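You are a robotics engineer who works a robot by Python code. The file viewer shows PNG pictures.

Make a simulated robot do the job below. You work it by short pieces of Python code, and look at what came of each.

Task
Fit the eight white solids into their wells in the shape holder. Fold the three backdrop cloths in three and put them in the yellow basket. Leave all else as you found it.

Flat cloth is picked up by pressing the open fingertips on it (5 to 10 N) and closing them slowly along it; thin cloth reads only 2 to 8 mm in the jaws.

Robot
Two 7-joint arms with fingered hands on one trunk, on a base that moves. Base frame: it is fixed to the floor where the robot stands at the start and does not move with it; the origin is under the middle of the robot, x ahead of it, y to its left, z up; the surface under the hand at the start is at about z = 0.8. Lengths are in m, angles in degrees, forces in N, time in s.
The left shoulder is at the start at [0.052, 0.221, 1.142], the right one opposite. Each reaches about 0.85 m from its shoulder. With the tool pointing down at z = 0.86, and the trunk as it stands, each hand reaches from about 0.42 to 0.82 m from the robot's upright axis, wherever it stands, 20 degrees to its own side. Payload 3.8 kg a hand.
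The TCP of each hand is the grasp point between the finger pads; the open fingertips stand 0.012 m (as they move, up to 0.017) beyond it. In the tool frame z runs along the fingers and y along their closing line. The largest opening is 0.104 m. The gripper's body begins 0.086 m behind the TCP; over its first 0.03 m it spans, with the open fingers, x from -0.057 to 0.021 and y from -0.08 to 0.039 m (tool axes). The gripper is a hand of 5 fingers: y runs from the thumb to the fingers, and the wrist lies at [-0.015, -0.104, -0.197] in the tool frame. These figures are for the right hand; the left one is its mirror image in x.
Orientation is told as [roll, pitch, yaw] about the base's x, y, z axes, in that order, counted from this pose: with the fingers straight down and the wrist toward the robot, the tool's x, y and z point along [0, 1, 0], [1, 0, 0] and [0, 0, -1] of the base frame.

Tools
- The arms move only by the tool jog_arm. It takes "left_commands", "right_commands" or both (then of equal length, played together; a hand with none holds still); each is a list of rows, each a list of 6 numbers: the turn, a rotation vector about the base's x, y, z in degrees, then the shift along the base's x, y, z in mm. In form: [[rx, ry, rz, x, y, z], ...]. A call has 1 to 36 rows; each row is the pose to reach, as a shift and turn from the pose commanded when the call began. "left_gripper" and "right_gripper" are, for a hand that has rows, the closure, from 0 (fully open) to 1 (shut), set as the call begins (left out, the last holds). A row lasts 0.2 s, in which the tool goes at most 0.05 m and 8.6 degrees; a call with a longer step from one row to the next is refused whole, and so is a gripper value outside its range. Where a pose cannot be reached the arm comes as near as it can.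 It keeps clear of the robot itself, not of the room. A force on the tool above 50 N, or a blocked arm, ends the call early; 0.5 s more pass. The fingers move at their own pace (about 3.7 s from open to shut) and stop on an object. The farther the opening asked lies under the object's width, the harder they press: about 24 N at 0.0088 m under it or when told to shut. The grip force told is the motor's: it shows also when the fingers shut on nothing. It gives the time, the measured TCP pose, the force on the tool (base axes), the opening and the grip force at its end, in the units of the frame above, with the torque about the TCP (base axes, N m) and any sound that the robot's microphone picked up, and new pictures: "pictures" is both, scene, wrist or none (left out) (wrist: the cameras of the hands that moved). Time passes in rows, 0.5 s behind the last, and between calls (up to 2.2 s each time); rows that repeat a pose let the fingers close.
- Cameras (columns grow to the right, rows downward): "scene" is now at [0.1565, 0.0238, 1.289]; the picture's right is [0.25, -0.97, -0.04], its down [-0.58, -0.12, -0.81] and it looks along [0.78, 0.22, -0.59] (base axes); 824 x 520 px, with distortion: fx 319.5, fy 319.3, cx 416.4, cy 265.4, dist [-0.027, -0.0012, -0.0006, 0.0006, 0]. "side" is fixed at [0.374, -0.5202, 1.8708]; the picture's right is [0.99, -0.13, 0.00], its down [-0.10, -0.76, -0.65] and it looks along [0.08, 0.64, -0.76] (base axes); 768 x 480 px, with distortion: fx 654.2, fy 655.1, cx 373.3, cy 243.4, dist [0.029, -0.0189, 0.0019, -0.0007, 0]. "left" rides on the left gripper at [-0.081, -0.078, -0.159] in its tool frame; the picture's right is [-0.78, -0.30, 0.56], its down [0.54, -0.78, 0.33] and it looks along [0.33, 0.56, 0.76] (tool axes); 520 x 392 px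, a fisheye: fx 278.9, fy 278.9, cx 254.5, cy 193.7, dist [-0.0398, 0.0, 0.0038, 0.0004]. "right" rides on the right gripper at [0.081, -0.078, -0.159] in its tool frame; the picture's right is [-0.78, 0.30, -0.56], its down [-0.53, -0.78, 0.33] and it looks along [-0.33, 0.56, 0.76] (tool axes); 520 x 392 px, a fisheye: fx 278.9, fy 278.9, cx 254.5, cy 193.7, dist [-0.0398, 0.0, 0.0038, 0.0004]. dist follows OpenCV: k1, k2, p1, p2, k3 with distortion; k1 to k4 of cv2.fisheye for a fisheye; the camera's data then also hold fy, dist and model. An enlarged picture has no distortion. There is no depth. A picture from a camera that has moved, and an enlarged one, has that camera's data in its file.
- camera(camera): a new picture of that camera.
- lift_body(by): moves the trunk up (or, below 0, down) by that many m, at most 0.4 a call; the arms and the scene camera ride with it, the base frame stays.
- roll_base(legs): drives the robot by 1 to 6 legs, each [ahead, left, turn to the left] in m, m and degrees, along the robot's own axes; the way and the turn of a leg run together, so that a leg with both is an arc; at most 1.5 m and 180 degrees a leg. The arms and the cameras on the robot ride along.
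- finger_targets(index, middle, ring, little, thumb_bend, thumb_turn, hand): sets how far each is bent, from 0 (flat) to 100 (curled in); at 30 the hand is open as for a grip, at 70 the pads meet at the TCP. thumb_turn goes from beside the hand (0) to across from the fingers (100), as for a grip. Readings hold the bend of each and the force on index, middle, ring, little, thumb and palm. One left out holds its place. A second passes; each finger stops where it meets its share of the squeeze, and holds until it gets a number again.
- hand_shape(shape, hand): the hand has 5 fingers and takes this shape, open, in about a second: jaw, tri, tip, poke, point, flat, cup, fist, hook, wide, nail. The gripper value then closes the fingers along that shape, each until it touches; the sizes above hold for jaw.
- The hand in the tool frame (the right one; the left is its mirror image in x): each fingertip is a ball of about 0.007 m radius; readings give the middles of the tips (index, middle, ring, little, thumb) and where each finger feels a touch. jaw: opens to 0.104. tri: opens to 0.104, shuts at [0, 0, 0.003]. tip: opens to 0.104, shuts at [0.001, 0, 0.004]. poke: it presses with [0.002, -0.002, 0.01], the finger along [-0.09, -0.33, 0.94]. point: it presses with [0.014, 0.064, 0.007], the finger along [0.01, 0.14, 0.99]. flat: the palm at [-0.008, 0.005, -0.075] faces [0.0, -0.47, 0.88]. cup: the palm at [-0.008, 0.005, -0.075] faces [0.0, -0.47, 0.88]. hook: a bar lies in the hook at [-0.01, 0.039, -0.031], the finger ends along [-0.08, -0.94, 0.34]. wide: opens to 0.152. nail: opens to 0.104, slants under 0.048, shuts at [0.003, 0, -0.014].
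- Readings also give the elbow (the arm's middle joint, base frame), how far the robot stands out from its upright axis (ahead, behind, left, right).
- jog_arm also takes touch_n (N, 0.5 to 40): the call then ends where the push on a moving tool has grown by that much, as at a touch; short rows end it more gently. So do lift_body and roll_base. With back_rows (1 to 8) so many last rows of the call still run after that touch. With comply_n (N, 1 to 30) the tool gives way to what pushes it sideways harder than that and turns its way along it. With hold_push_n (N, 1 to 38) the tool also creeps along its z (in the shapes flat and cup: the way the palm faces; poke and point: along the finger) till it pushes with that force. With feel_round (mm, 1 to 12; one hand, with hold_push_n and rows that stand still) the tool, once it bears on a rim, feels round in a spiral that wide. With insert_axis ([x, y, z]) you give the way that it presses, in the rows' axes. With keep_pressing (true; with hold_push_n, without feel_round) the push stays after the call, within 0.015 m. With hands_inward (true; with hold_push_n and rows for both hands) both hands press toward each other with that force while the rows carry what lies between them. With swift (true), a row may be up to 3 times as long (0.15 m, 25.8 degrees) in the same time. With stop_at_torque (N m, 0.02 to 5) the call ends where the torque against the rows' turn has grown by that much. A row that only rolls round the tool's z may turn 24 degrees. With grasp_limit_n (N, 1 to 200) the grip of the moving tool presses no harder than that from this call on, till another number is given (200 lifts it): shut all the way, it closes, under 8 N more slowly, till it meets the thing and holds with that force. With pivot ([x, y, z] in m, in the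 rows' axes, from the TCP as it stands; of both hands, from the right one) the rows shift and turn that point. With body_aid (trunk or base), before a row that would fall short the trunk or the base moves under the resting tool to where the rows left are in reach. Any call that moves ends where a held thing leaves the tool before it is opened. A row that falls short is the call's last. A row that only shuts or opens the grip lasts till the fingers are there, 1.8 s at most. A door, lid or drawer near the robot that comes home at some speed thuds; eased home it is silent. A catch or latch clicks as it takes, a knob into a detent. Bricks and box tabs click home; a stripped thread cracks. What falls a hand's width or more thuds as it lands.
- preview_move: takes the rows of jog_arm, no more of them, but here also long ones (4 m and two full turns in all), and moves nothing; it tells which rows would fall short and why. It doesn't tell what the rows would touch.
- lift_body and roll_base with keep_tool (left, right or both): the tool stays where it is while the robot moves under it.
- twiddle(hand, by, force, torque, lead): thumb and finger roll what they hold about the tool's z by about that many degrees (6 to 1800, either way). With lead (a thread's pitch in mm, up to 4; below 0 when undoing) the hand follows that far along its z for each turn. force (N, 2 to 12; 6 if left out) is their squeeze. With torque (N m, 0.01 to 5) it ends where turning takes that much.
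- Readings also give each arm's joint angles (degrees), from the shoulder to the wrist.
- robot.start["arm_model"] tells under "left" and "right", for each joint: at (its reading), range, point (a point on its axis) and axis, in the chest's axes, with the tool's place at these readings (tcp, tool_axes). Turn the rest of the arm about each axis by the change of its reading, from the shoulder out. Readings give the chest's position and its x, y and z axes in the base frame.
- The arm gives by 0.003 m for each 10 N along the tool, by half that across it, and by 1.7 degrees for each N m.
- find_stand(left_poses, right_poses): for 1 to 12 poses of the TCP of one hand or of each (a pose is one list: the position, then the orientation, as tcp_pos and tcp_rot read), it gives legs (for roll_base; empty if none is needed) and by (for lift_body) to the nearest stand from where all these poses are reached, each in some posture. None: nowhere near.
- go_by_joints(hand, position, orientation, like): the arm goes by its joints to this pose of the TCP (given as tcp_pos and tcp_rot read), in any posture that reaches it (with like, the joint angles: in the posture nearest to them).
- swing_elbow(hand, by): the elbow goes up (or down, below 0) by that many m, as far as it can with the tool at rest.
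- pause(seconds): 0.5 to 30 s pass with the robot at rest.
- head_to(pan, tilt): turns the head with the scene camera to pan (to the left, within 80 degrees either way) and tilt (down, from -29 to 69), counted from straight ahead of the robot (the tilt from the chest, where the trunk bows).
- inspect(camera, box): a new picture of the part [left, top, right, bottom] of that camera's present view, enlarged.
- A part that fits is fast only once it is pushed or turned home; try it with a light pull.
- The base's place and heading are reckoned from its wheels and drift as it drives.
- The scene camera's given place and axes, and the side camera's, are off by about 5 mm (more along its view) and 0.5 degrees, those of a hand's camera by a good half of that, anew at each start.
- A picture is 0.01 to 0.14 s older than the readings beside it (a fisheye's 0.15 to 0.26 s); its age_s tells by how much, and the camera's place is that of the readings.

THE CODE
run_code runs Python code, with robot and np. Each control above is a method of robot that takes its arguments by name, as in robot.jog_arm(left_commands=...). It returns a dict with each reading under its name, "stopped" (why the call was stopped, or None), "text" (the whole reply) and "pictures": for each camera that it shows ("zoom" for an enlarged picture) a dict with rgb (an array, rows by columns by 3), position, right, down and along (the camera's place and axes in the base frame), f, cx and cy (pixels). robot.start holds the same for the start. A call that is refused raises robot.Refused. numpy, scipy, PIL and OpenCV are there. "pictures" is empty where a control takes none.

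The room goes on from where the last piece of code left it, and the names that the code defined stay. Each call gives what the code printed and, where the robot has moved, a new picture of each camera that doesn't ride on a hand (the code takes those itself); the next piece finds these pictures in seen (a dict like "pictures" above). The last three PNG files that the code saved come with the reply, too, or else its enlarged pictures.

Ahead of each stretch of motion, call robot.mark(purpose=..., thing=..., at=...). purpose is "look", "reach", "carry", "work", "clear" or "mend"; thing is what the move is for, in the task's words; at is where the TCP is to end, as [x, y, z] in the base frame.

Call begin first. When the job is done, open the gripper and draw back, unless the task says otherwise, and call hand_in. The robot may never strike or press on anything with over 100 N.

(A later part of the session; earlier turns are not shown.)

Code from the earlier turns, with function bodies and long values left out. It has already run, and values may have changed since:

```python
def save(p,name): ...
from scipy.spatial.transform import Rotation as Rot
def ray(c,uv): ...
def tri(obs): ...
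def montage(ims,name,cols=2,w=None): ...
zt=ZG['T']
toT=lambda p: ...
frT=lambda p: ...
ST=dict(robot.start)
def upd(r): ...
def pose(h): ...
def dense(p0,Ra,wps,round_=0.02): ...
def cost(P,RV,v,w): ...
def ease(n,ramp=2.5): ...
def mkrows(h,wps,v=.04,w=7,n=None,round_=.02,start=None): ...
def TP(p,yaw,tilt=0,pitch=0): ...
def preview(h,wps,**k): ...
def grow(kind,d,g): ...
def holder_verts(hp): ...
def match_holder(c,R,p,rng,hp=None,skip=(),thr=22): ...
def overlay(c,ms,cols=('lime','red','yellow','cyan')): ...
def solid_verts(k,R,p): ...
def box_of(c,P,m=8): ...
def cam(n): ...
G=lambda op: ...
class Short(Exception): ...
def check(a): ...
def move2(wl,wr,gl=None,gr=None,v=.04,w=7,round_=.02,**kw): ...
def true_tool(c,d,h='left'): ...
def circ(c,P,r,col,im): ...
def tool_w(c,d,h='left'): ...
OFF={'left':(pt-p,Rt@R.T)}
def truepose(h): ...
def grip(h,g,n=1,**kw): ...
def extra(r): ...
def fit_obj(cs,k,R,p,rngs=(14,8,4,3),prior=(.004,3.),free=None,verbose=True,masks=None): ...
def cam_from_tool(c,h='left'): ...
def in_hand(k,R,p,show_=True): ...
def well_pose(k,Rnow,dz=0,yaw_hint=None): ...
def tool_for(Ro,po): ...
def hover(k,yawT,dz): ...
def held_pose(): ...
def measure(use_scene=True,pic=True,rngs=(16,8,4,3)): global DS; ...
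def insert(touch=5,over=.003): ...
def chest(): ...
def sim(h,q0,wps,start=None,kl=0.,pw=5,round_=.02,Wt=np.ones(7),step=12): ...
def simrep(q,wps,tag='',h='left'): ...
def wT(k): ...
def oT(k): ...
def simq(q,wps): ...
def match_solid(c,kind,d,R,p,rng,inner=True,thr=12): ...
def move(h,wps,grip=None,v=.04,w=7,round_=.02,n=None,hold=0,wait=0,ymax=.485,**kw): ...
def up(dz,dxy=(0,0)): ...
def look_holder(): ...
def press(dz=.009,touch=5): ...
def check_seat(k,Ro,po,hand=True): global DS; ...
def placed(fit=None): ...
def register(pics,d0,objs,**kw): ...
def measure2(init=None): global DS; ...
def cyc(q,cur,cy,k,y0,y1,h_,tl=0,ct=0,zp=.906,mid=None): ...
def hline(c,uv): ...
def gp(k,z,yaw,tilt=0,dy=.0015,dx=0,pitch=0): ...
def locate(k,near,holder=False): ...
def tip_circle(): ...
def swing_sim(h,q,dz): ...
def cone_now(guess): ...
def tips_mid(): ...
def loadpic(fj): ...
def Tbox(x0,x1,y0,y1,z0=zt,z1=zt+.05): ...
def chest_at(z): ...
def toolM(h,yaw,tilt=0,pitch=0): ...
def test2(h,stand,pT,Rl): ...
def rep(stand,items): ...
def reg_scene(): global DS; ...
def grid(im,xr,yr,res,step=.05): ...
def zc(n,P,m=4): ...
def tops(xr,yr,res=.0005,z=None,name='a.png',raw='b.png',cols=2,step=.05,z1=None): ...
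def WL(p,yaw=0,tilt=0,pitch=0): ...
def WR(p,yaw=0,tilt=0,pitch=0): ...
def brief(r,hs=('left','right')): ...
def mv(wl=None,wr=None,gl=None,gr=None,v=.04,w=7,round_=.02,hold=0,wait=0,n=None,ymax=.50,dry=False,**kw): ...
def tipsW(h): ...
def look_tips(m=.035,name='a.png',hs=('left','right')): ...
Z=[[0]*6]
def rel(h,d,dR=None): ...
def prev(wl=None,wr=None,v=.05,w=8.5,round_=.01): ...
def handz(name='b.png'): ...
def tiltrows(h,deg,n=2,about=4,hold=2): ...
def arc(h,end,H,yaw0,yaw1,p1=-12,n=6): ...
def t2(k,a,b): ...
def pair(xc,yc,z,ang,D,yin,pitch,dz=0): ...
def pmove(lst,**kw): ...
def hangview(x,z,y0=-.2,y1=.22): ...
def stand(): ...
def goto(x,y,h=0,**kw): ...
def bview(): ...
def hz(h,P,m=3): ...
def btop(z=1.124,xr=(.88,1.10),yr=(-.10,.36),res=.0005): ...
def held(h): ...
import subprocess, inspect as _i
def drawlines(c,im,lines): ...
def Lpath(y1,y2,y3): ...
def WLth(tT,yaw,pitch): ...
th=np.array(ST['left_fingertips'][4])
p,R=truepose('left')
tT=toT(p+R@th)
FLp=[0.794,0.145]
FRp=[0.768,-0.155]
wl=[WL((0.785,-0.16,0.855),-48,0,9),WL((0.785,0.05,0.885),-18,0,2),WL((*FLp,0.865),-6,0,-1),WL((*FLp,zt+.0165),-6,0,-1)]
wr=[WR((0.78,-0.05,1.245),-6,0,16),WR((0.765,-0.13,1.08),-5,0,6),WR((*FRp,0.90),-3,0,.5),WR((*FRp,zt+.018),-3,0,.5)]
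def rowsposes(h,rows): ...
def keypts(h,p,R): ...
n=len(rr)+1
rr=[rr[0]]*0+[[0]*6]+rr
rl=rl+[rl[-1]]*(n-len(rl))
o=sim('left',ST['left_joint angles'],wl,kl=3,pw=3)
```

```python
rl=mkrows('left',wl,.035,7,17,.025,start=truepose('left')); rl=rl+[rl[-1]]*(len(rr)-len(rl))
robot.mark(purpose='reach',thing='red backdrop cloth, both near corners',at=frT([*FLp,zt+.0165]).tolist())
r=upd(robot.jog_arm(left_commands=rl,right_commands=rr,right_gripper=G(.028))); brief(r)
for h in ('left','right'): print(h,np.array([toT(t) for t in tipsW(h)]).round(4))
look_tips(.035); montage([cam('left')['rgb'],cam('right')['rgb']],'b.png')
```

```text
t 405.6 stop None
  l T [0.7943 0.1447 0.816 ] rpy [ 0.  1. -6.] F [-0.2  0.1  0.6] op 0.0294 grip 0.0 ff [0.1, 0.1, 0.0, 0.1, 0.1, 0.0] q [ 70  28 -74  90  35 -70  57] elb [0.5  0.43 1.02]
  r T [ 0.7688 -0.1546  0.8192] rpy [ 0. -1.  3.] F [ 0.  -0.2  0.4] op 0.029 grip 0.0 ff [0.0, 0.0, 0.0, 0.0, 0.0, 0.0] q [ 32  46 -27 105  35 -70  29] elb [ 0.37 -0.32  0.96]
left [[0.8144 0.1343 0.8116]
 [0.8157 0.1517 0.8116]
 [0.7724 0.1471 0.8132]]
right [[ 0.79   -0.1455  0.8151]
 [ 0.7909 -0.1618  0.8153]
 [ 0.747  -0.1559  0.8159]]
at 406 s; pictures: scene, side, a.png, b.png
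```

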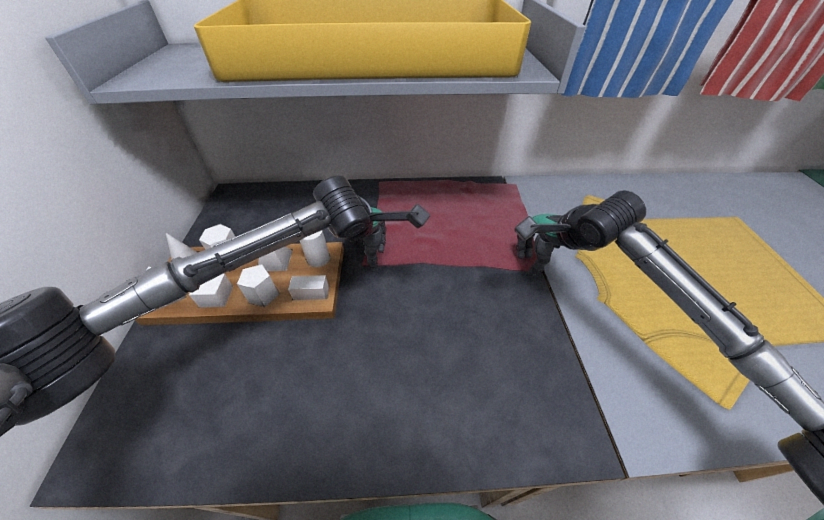

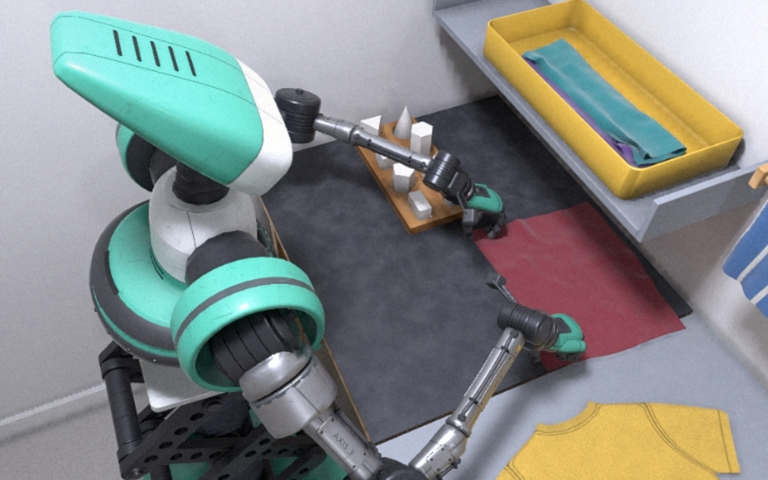

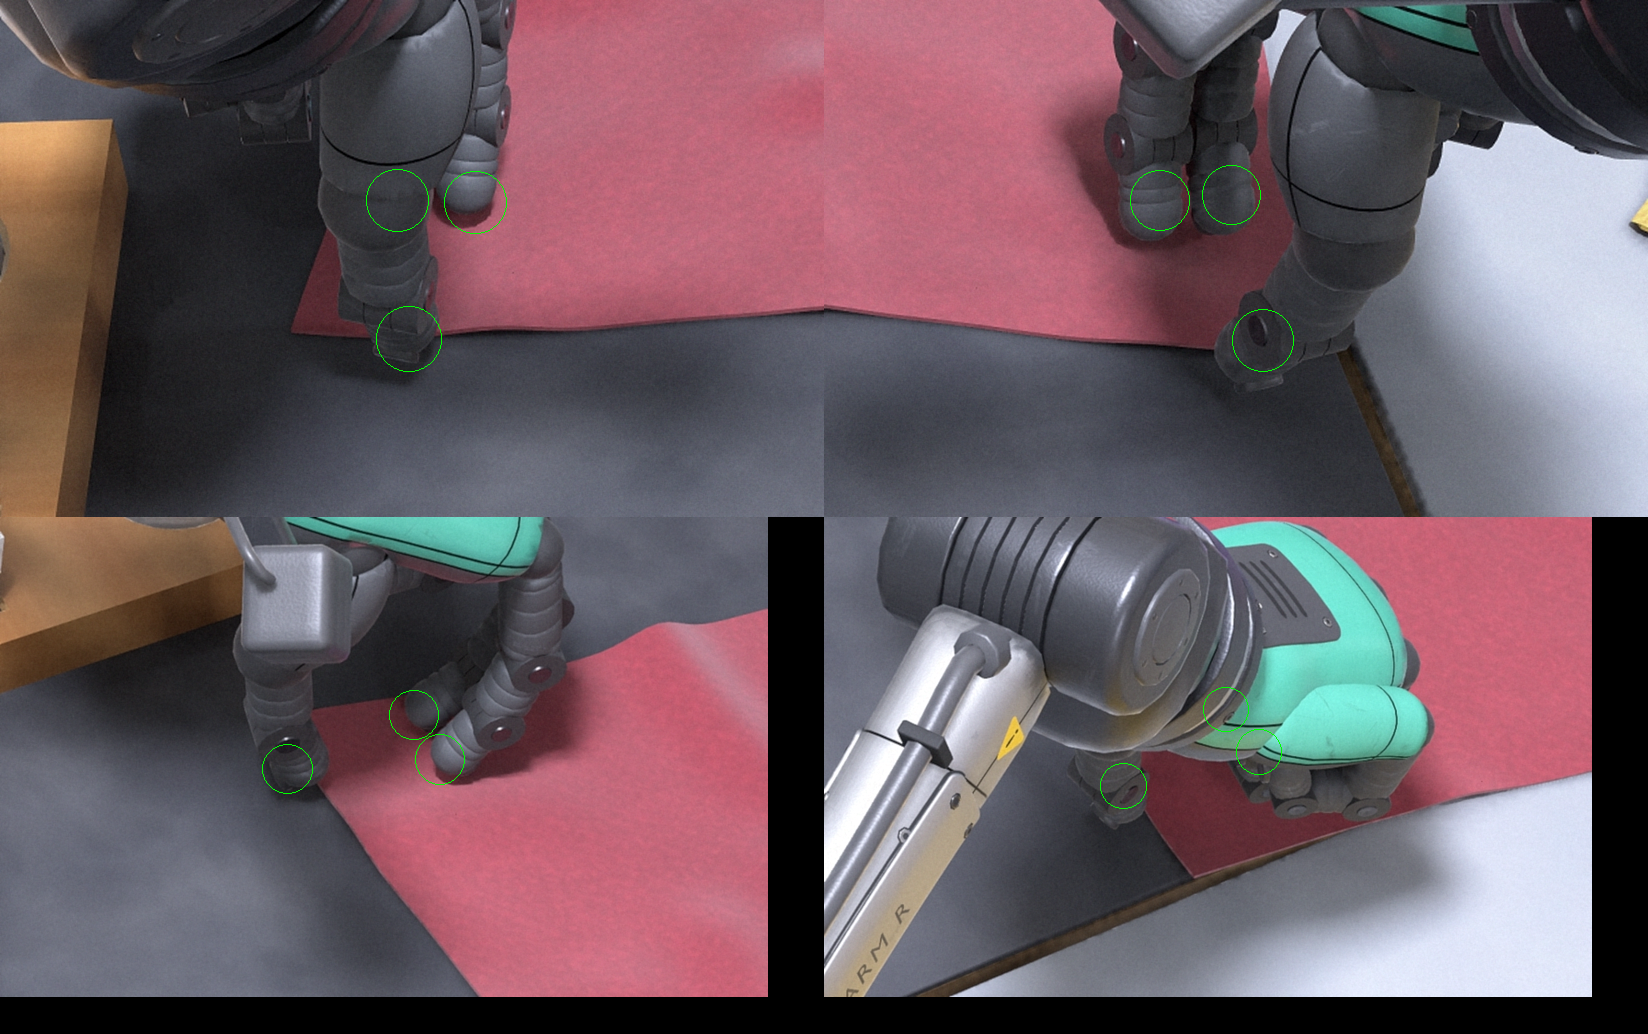

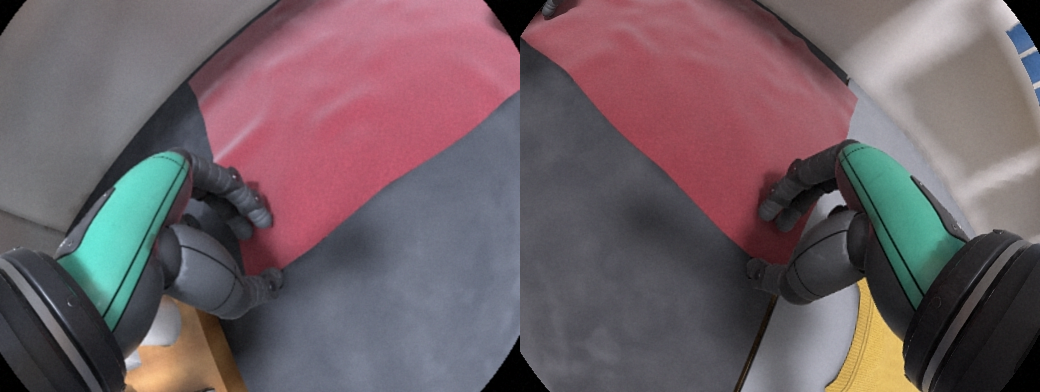

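```python
r=upd(robot.jog_arm(left_commands=Z*4,right_commands=Z*4,hold_push_n=7)); brief(r)
for h in ('left','right'):
    print(h,ST[h+'_wrist_torque'],ST[h+'_ft_force'],ST.get(h+'_touch'),'torque T',toT(np.array(ST[h+'_wrist_torque'])).round(3))
```

```text
t 406.9 stop None
  l T [0.7941 0.1443 0.8121] rpy [-0.  0. -6.] F [0.2 0.9 6.4] op 0.0297 grip 0.0 ff [0.0, 0.0, 0.1, 0.0, 0.0, 0.0] q [ 69  28 -74  90  34 -69  57] elb [0.5  0.43 1.02]
  r T [ 0.768  -0.1547  0.8151] rpy [ 1. -1.  3.] F [-0.2 -0.   8.2] op 0.0292 grip 0.1 ff [0.0, 0.0, 0.0, 0.2, 5.6, 0.0] q [ 32  46 -27 105  35 -69  29] elb [ 0.37 -0.32  0.95]
left [0.03, -0.2, 0.02] [0.0, 0.9, 6.4] [None, None, None, None, [-0.004, -0.0126, 0.0124]] torque T [-0.026 -0.201  0.02 ]
right [-0.04, 0.1, 0.02] [-0.2, -0.1, 8.2] [None, None, None, None, [0.004, -0.0254, 0.0115]] torque T [-0.011  0.107  0.02 ]
at 407 s; pictures: scene, side
```

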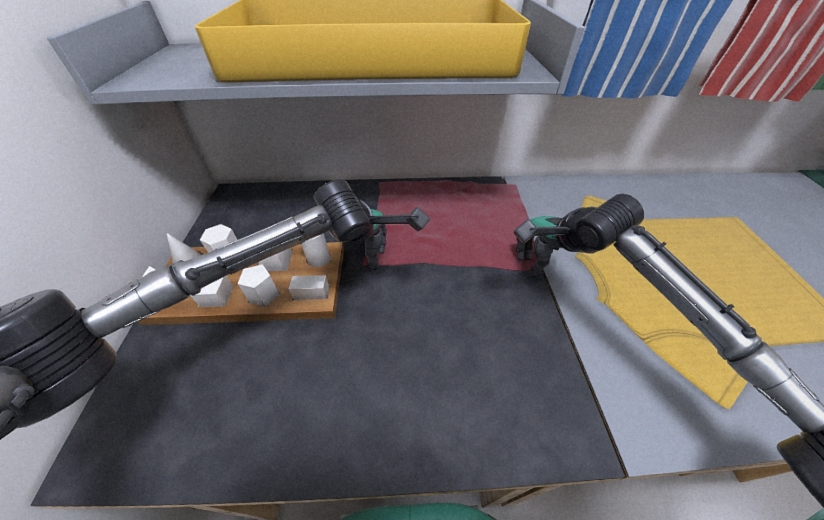

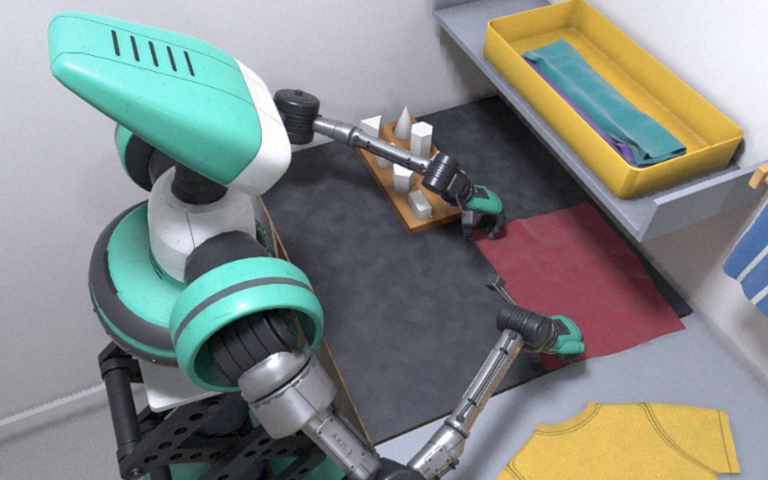

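```python
rows=tiltrows('left',-1.0,n=1,about=0,hold=2)
r=upd(robot.jog_arm(left_commands=rows,hold_push_n=7)); brief(r,['left'])
print(toT(np.array(ST['left_wrist_torque'])).round(3))
if ST['left_finger forces'][4]>0.8:
    r=upd(robot.jog_arm(left_commands=Z*6,right_commands=Z*6,left_gripper=1.,right_gripper=1.,hold_push_n=7)); brief(r)
    print(held('left'),held('right'))
look_tips(.035); montage([cam('left')['rgb'],cam('right')['rgb']],'b.png')
```

```text
t 408.0 stop None
  l T [0.794  0.1445 0.8123] rpy [-0. -1. -6.] F [-0.7  0.1  7.1] op 0.0267 grip 0.0 ff [0.1, 0.0, 0.1, 0.1, 5.4, 0.0] q [ 69  28 -74  91  33 -69  58] elb [0.5  0.43 1.01]
[-0.004  0.022  0.   ]
t 410.6 stop stopped in row 4 (left hand): the force on the tool passed its limit at 78 N (the readings are from after the stop); the commanded pose is now the measured one
  l T [0.7944 0.1424 0.8149] rpy [-0. -0. -6.] F [-0.7 -1.5  2.3] op 0.0 grip 24.2 ff [0.1, 0.1, 0.0, 0.0, 0.1, 0.0] q [ 69  28 -74  91  33 -69  58] elb [0.5  0.43 1.01]
  r T [ 0.7688 -0.1531  0.8176] rpy [ 0. -1.  3.] F [-0.4  1.5  3.1] op 0.0 grip 24.5 ff [0.1, 0.1, 0.0, 0.0, 0.0, 0.0] q [ 32  46 -27 105  35 -70  29] elb [ 0.37 -0.32  0.96]
True True
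at 411 s; hardest force stop 78 N; pictures: scene, side, a.png, b.png
```

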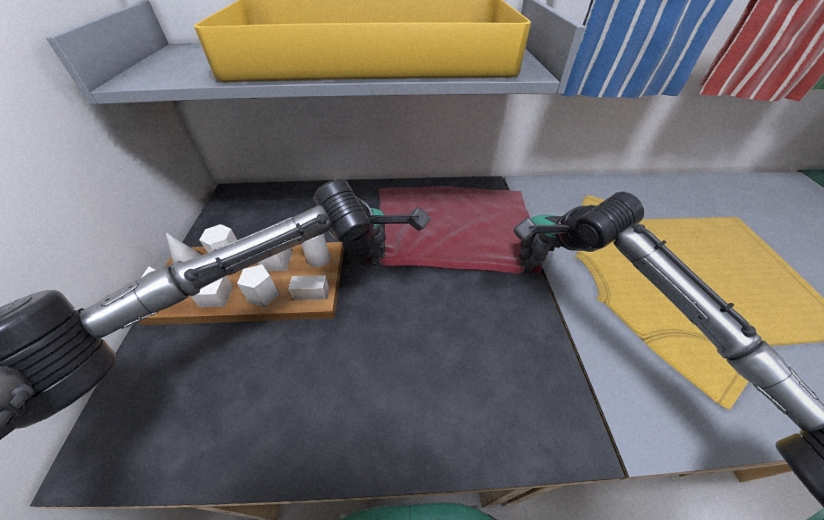

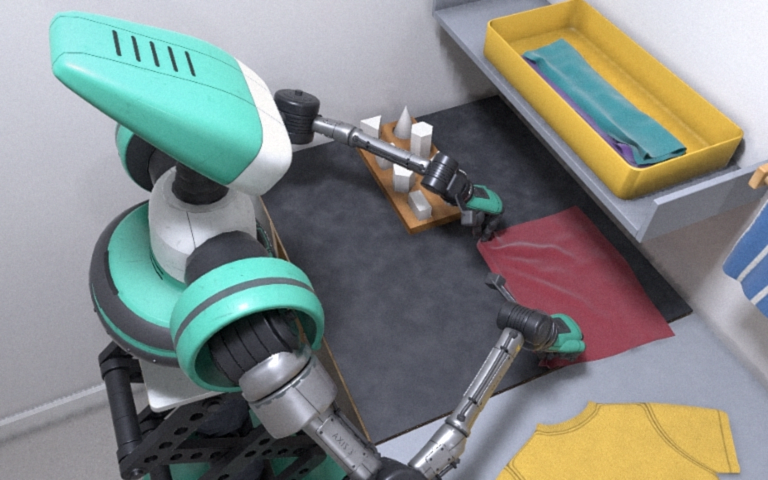

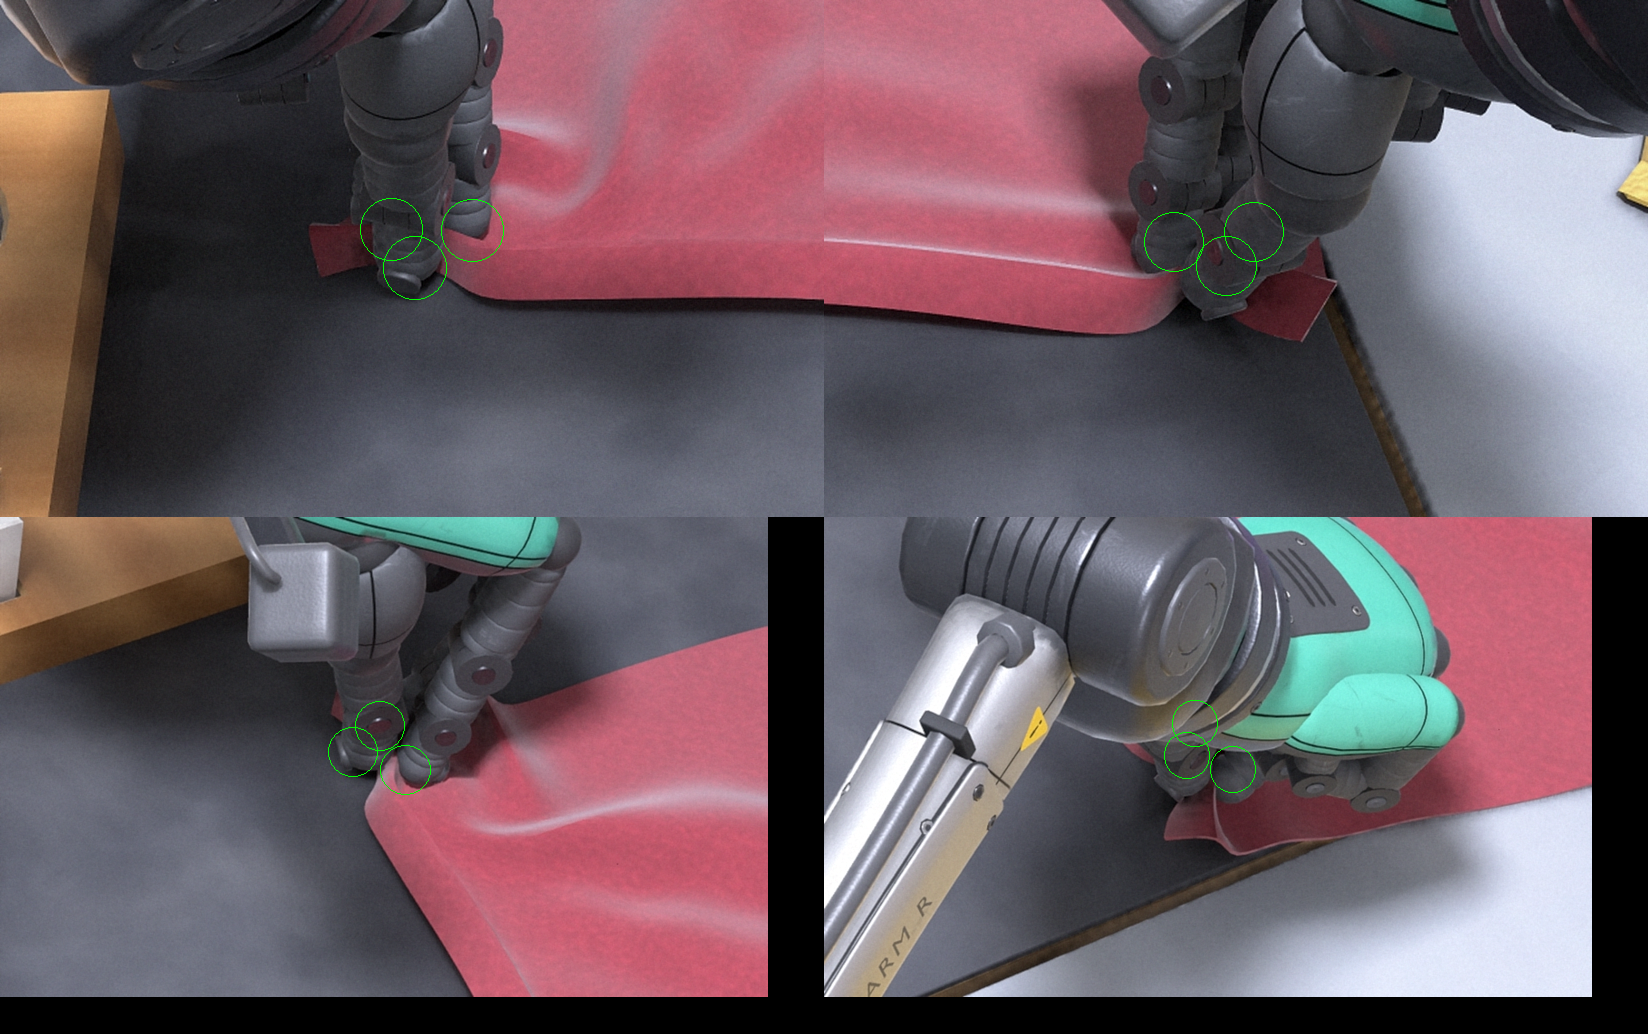

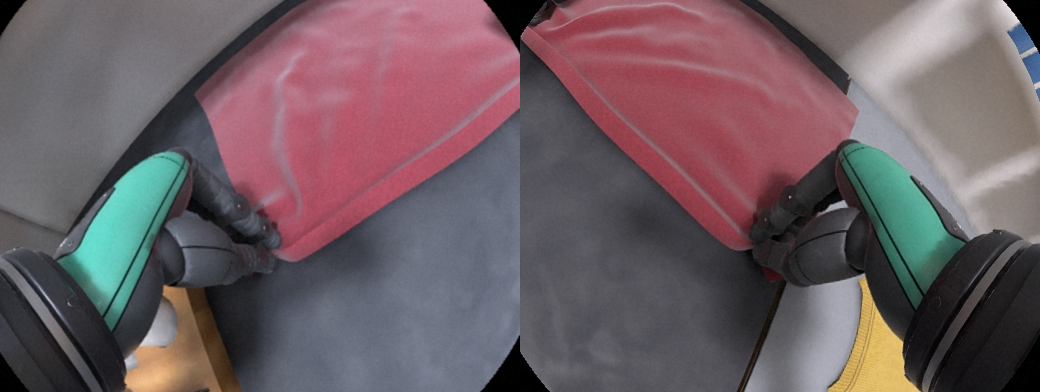

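```python
print(r['text'])
print(OFF)
look_holder()
```

```text
time: 410.6
left_tcp_pos: [0.7273, 0.3539, 0.8161]
left_tcp_rot: [-0.4, -0.9, 9.8]
left_ft_force: [-0.3, -1.6, 2.3]
left_mean force: [0.02, -2.28, 8.22]
left_wrist_torque: [-0.06, -0.04, -0.01]
left_opening: 0.0
left_grasp_force: 24.2
left_shape: tri
left_bend: [69.0, 71.0, 100.0, 100.0, 70.0, 100.0]
left_finger forces: [0.1, 0.1, 0.0, 0.0, 0.1, 0.0]
left_fingertips: [[-0.0098, 0.0027, 0.0038], [0.0085, 0.0032, 0.0052], [0.025, -0.0054, -0.0639], [0.0361, -0.0067, -0.0688], [0.0015, -0.0083, 0.0049]]
left_joint angles: [69.2, 27.8, -73.7, 90.8, 33.3, -69.1, 57.6]
left_elbow: [0.3581, 0.5529, 1.014]
right_tcp_pos: [0.7812, 0.0647, 0.8176]
right_tcp_rot: [0.5, -0.7, 19.2]
right_ft_force: [-0.8, 1.3, 3.1]
right_mean force: [-1.26, 0.93, 7.45]
right_wrist_torque: [0.02, 0.06, 0.02]
right_opening: 0.0
right_grasp_force: 24.5
right_shape: tri
right_bend: [71.0, 71.0, 100.0, 100.0, 70.0, 100.0]
right_finger forces: [0.1, 0.1, 0.0, 0.0, 0.0, 0.0]
right_fingertips: [[0.0087, 0.001, 0.0043], [-0.0094, 0.001, 0.0029], [-0.0253, -0.0079, -0.0637], [-0.036, -0.0071, -0.0695], [0.0003, -0.0085, 0.0026]]
right_joint angles: [32.4, 45.6, -26.8, 105.1, 34.7, -69.6, 28.9]
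right_elbow: [0.448, -0.2061, 0.955]
left joints allow a turn about the tool's z of: [110.0, -100.0]
right joints allow a turn about the tool's z of: [80.0, -150.0]
trunk travel left (down, up): [-0.219, 0.237]
robot x, y, heading: [0.1678, 0.152, 16.6]
stands out: [0.64, 0.36, 0.41, 0.5]
chest position: [0.1838, 0.1543, 1.1459]
chest axes: [[0.9482, 0.2811, -0.1478], [-0.2842, 0.9588, -0.0001], [0.1417, 0.0421, 0.989]]
head pan, tilt: [-4.0, 39.9]
stops so far: 1, the hardest at 78 N
stopped in row 4 (left hand): the force on the tool passed its limit at 78 N (the readings are from after the stop); the commanded pose is now the measured one
{'left': (array([-0.003 ,  0.002 , -0.0012]), array([[ 1.    , -0.0044,  0.0082],
       [ 0.0044,  1.    ,  0.0012],
       [-0.0082, -0.0012,  1.    ]]))}
at 411 s; pictures: b.png
```

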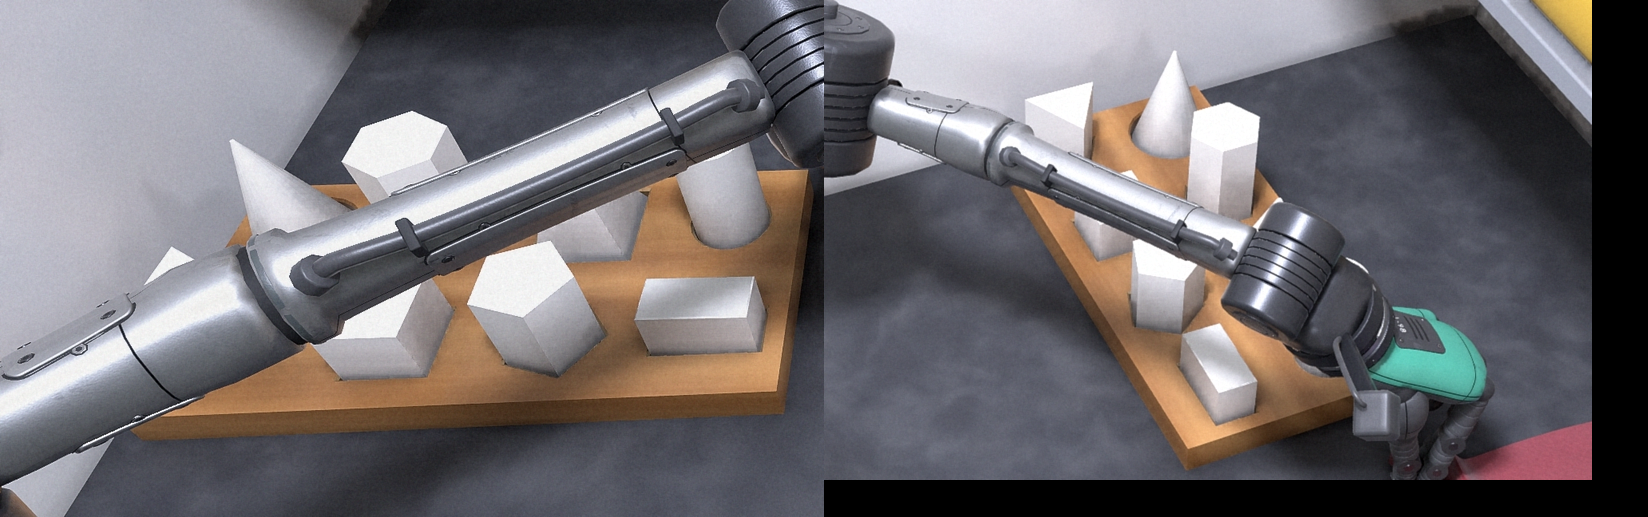

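```python
D=0.2945
robot.mark(purpose='work',thing='red backdrop cloth: lift it to hang for folding',at=frT([0.735,0.185,1.108]).tolist())
r=pmove([(0.772,-0.005,0.885,-4,D,5,3),(0.745,0.008,1.0,-1,D,8,6),(0.735,0.036,1.108,0,D,8,8)],v=.03,w=6)
print(held('left'),held('right'))
c1,c2=hangview(0.735,0.98,-.16,.24)
```

```text
t 414.0 stop None
  l T [0.7358 0.1839 1.1066] rpy [ 0. -8. -8.] F [-0.1 -0.9  0.2] op 0.0 grip 24.2 ff [0.0, 0.0, 0.0, 0.0, 0.0, 0.0] q [ 90  37 -55 112  55 -96  52] elb [0.5  0.48 1.12]
  r T [ 0.735  -0.1111  1.1068] rpy [ 0. -8.  8.] F [-0.   0.9  0.5] op 0.0 grip 24.2 ff [0.0, 0.1, 0.0, 0.0, 0.1, 0.0] q [  66   42  -22  116   50 -104   31] elb [ 0.47 -0.31  1.04]
True True
at 417 s; pictures: scene, side, a.png, b.png
```

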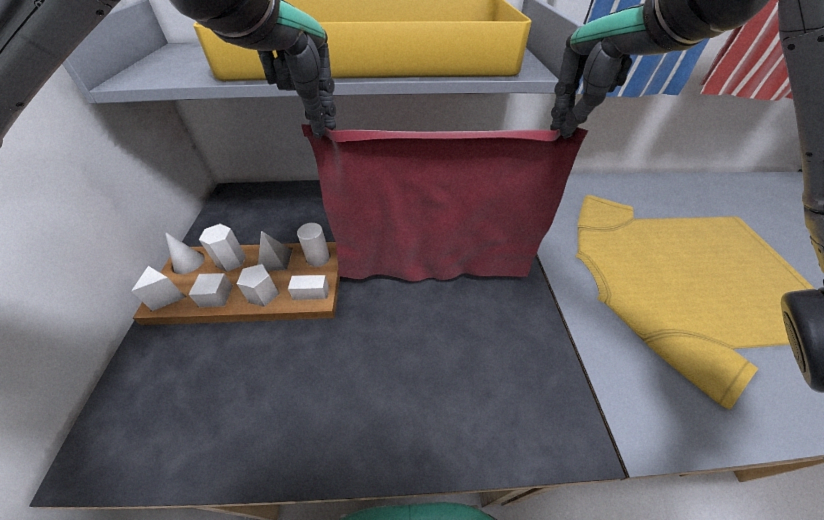

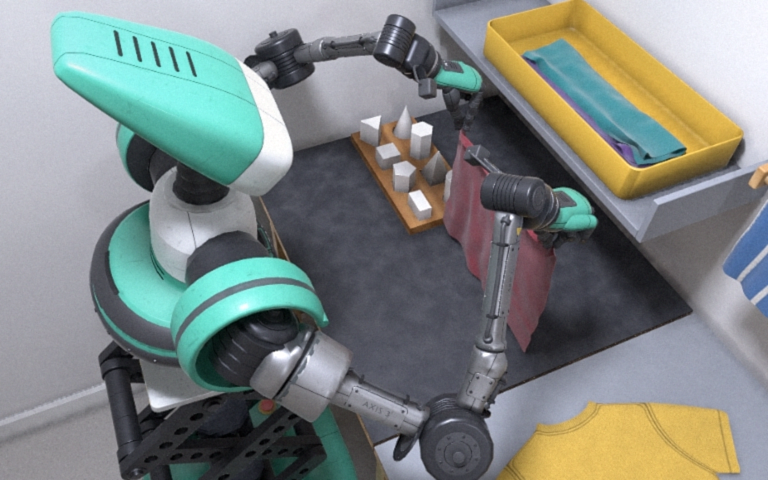

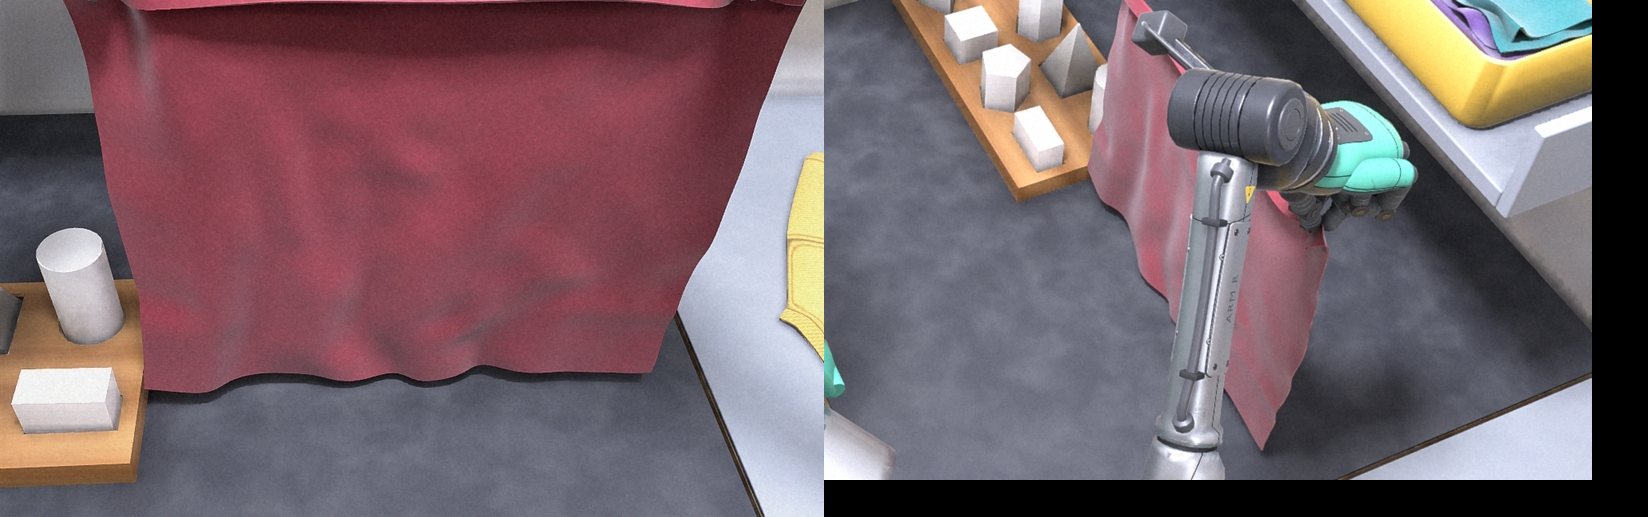

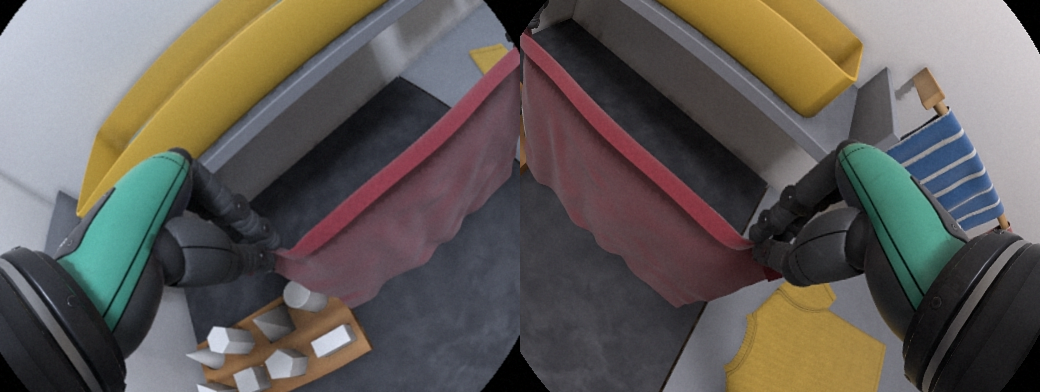

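```python
def onx(c,uv,x):
    d=ray(c,np.array(uv,float)); P0=toT(c['position']); dT=np.array([toT(a) for a in d]); t=(x-P0[0])/dT[:,0]; return P0+dT*t[:,None]
print(onx(c1,[[147,390],[400,377],[652,372]],0.738).round(3))
print(toT(tri([c1,c2],[[652,372],[1262-824,450]])[0]) if False else '')
robot.mark(purpose='carry',thing='red backdrop cloth to the free part of the table',at=frT([0.612,0.142,1.108]).tolist())
r=goto(0.08,0.057)
reg_scene()
c1,c2=hangview(0.612,0.95,-.2,.22)
```

```text
[[ 0.738  0.214  0.805]
 [ 0.738  0.036  0.81 ]
 [ 0.738 -0.144  0.807]]

t 419.7 stop None
  l T [0.6162 0.1349 1.1055] rpy [ 0. -8. -9.] F [-0.2 -1.1  0.3] op 0.0 grip 23.8 ff [0.0, 0.0, 0.0, 0.0, 0.0, 0.0] q [ 90  37 -55 112  55 -96  52] elb [0.39 0.43 1.12]
  r T [ 0.612  -0.1601  1.1056] rpy [ 0. -8.  7.] F [-0.   1.   0.2] op 0.0 grip 23.9 ff [0.0, 0.0, 0.0, 0.1, 0.1, 0.1] q [  65   42  -21  117   50 -103   30] elb [ 0.34 -0.36  1.04]
stand [ 0.083   0.0538 -0.3   ]
reg [-0.6 -5.2  5.7] [ 0.33 -0.37  0.54] n 512 med 0.32 inl 0.89
at 424 s; pictures: scene, side, a.png, b.png
```

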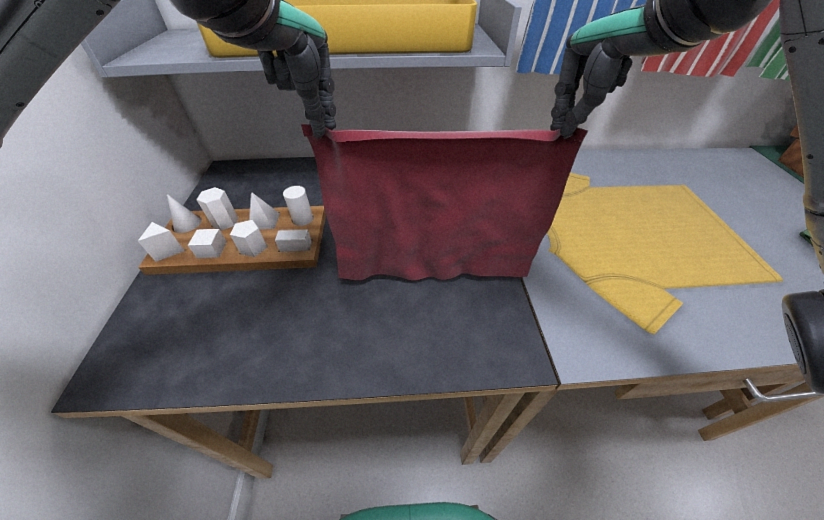

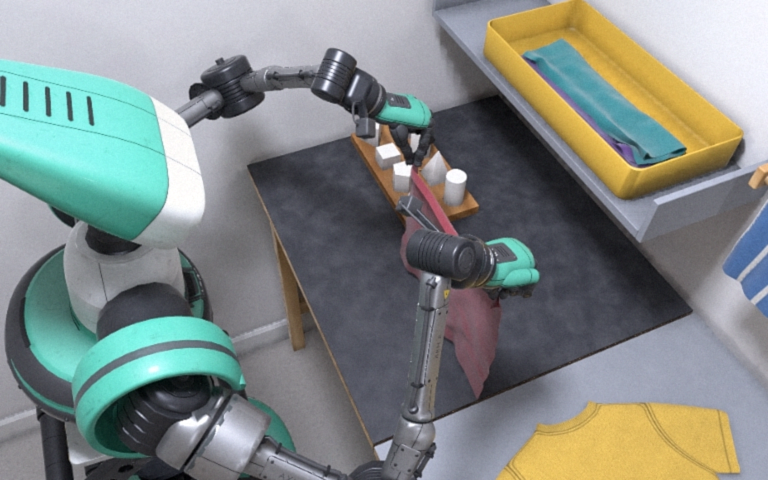

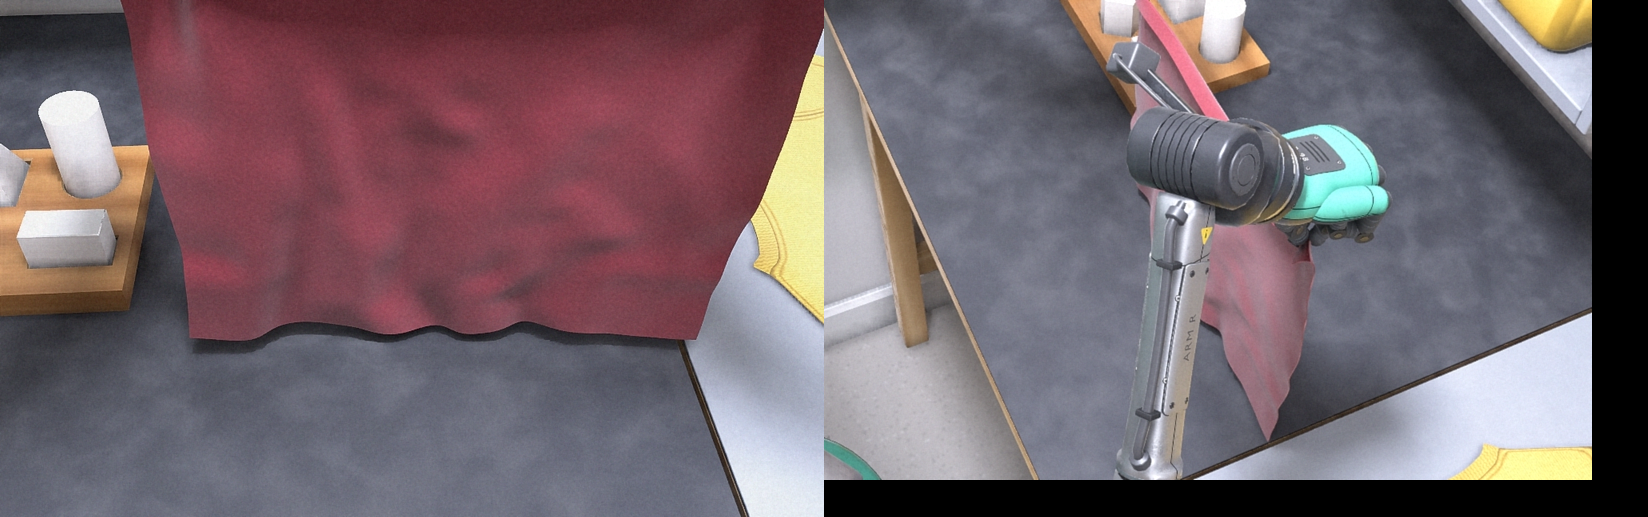

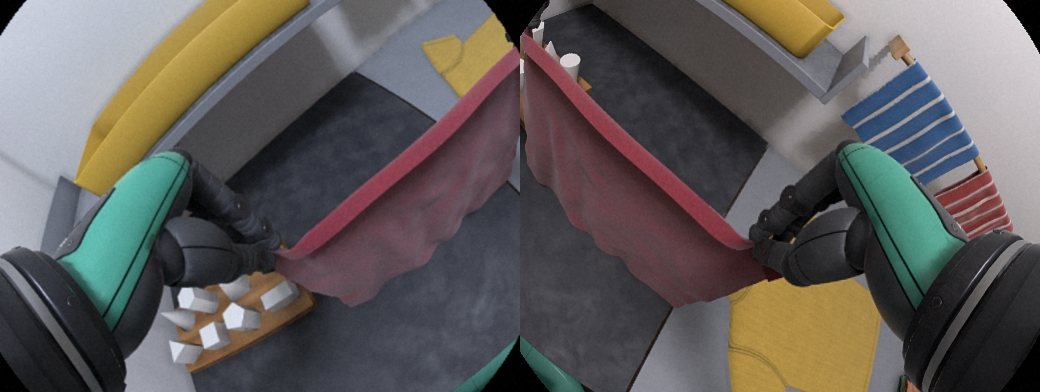

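```python
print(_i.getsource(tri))
X=tri([c1,c2],[[696,339],[1270-824,441]]); print(X, toT(X[0] if isinstance(X,tuple) else X))
print(onx(c1,[[190,337],[250,340],[320,322],[400,335],[696,339]],0.612).round(3))
```

```text
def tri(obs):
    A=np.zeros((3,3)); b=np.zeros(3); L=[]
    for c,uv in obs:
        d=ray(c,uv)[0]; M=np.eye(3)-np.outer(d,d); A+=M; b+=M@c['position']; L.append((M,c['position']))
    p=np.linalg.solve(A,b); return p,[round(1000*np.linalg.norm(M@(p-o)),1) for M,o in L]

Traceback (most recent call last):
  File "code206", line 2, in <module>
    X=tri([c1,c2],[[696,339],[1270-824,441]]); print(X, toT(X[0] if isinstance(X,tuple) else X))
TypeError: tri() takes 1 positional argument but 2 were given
at 424 s; pictures: none, as the robot has not moved
```

```python
X,e=tri([(c1,np.array([[696,339.]])),(c2,np.array([[1270-824,441.]]))]); print(toT(X),e)
print(onx(c1,[[190,337],[250,340],[320,322],[400,335],[696,339]],0.612).round(3))
```

```text
[ 0.6048 -0.1903  0.8148] [np.float64(2.3), np.float64(2.3)]
[[ 0.612  0.158  0.83 ]
 [ 0.612  0.118  0.824]
 [ 0.612  0.07   0.839]
 [ 0.612  0.016  0.822]
 [ 0.612 -0.197  0.803]]
at 424 s; pictures: none, as the robot has not moved
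```

```python
robot.mark(purpose='work',thing='red backdrop cloth: lay it out and fold the first third',at=frT([0.692,0.141,0.825]).tolist())
r=pmove([(0.565,-.002,1.107,0,D,8,4),(0.567,-.002,1.084,0,D,8,5),(0.725,-.002,0.94,0,D,8,10),(0.815,-.002,0.872,0,D,8,14)],v=.022,w=5,round_=.012)
cs=tops((.52,.88),(-.22,.22),res=.0005); montage([cam('left')['rgb'],cam('right')['rgb']],'c.png')
```

```text
t 429.6 stop None
  l T [0.8139 0.1446 0.872 ] rpy [  0. -14.  -8.] F [ 0.  -1.4  0.4] op 0.0 grip 23.9 ff [0.0, 0.0, 0.0, 0.0, 0.0, 0.0] q [ 74  23 -66  67  32 -50  42] elb [0.4  0.36 1.03]
  r T [ 0.8142 -0.149   0.8722] rpy [ -0. -14.   8.] F [-0.1  1.3  0.4] op 0.0 grip 24.3 ff [0.0, 0.1, 0.0, 0.0, 0.1, 0.0] q [ 60  28 -39  70  34 -52  17] elb [ 0.36 -0.29  0.99]
at 430 s; pictures: scene, side, a.png, b.png, c.png
```

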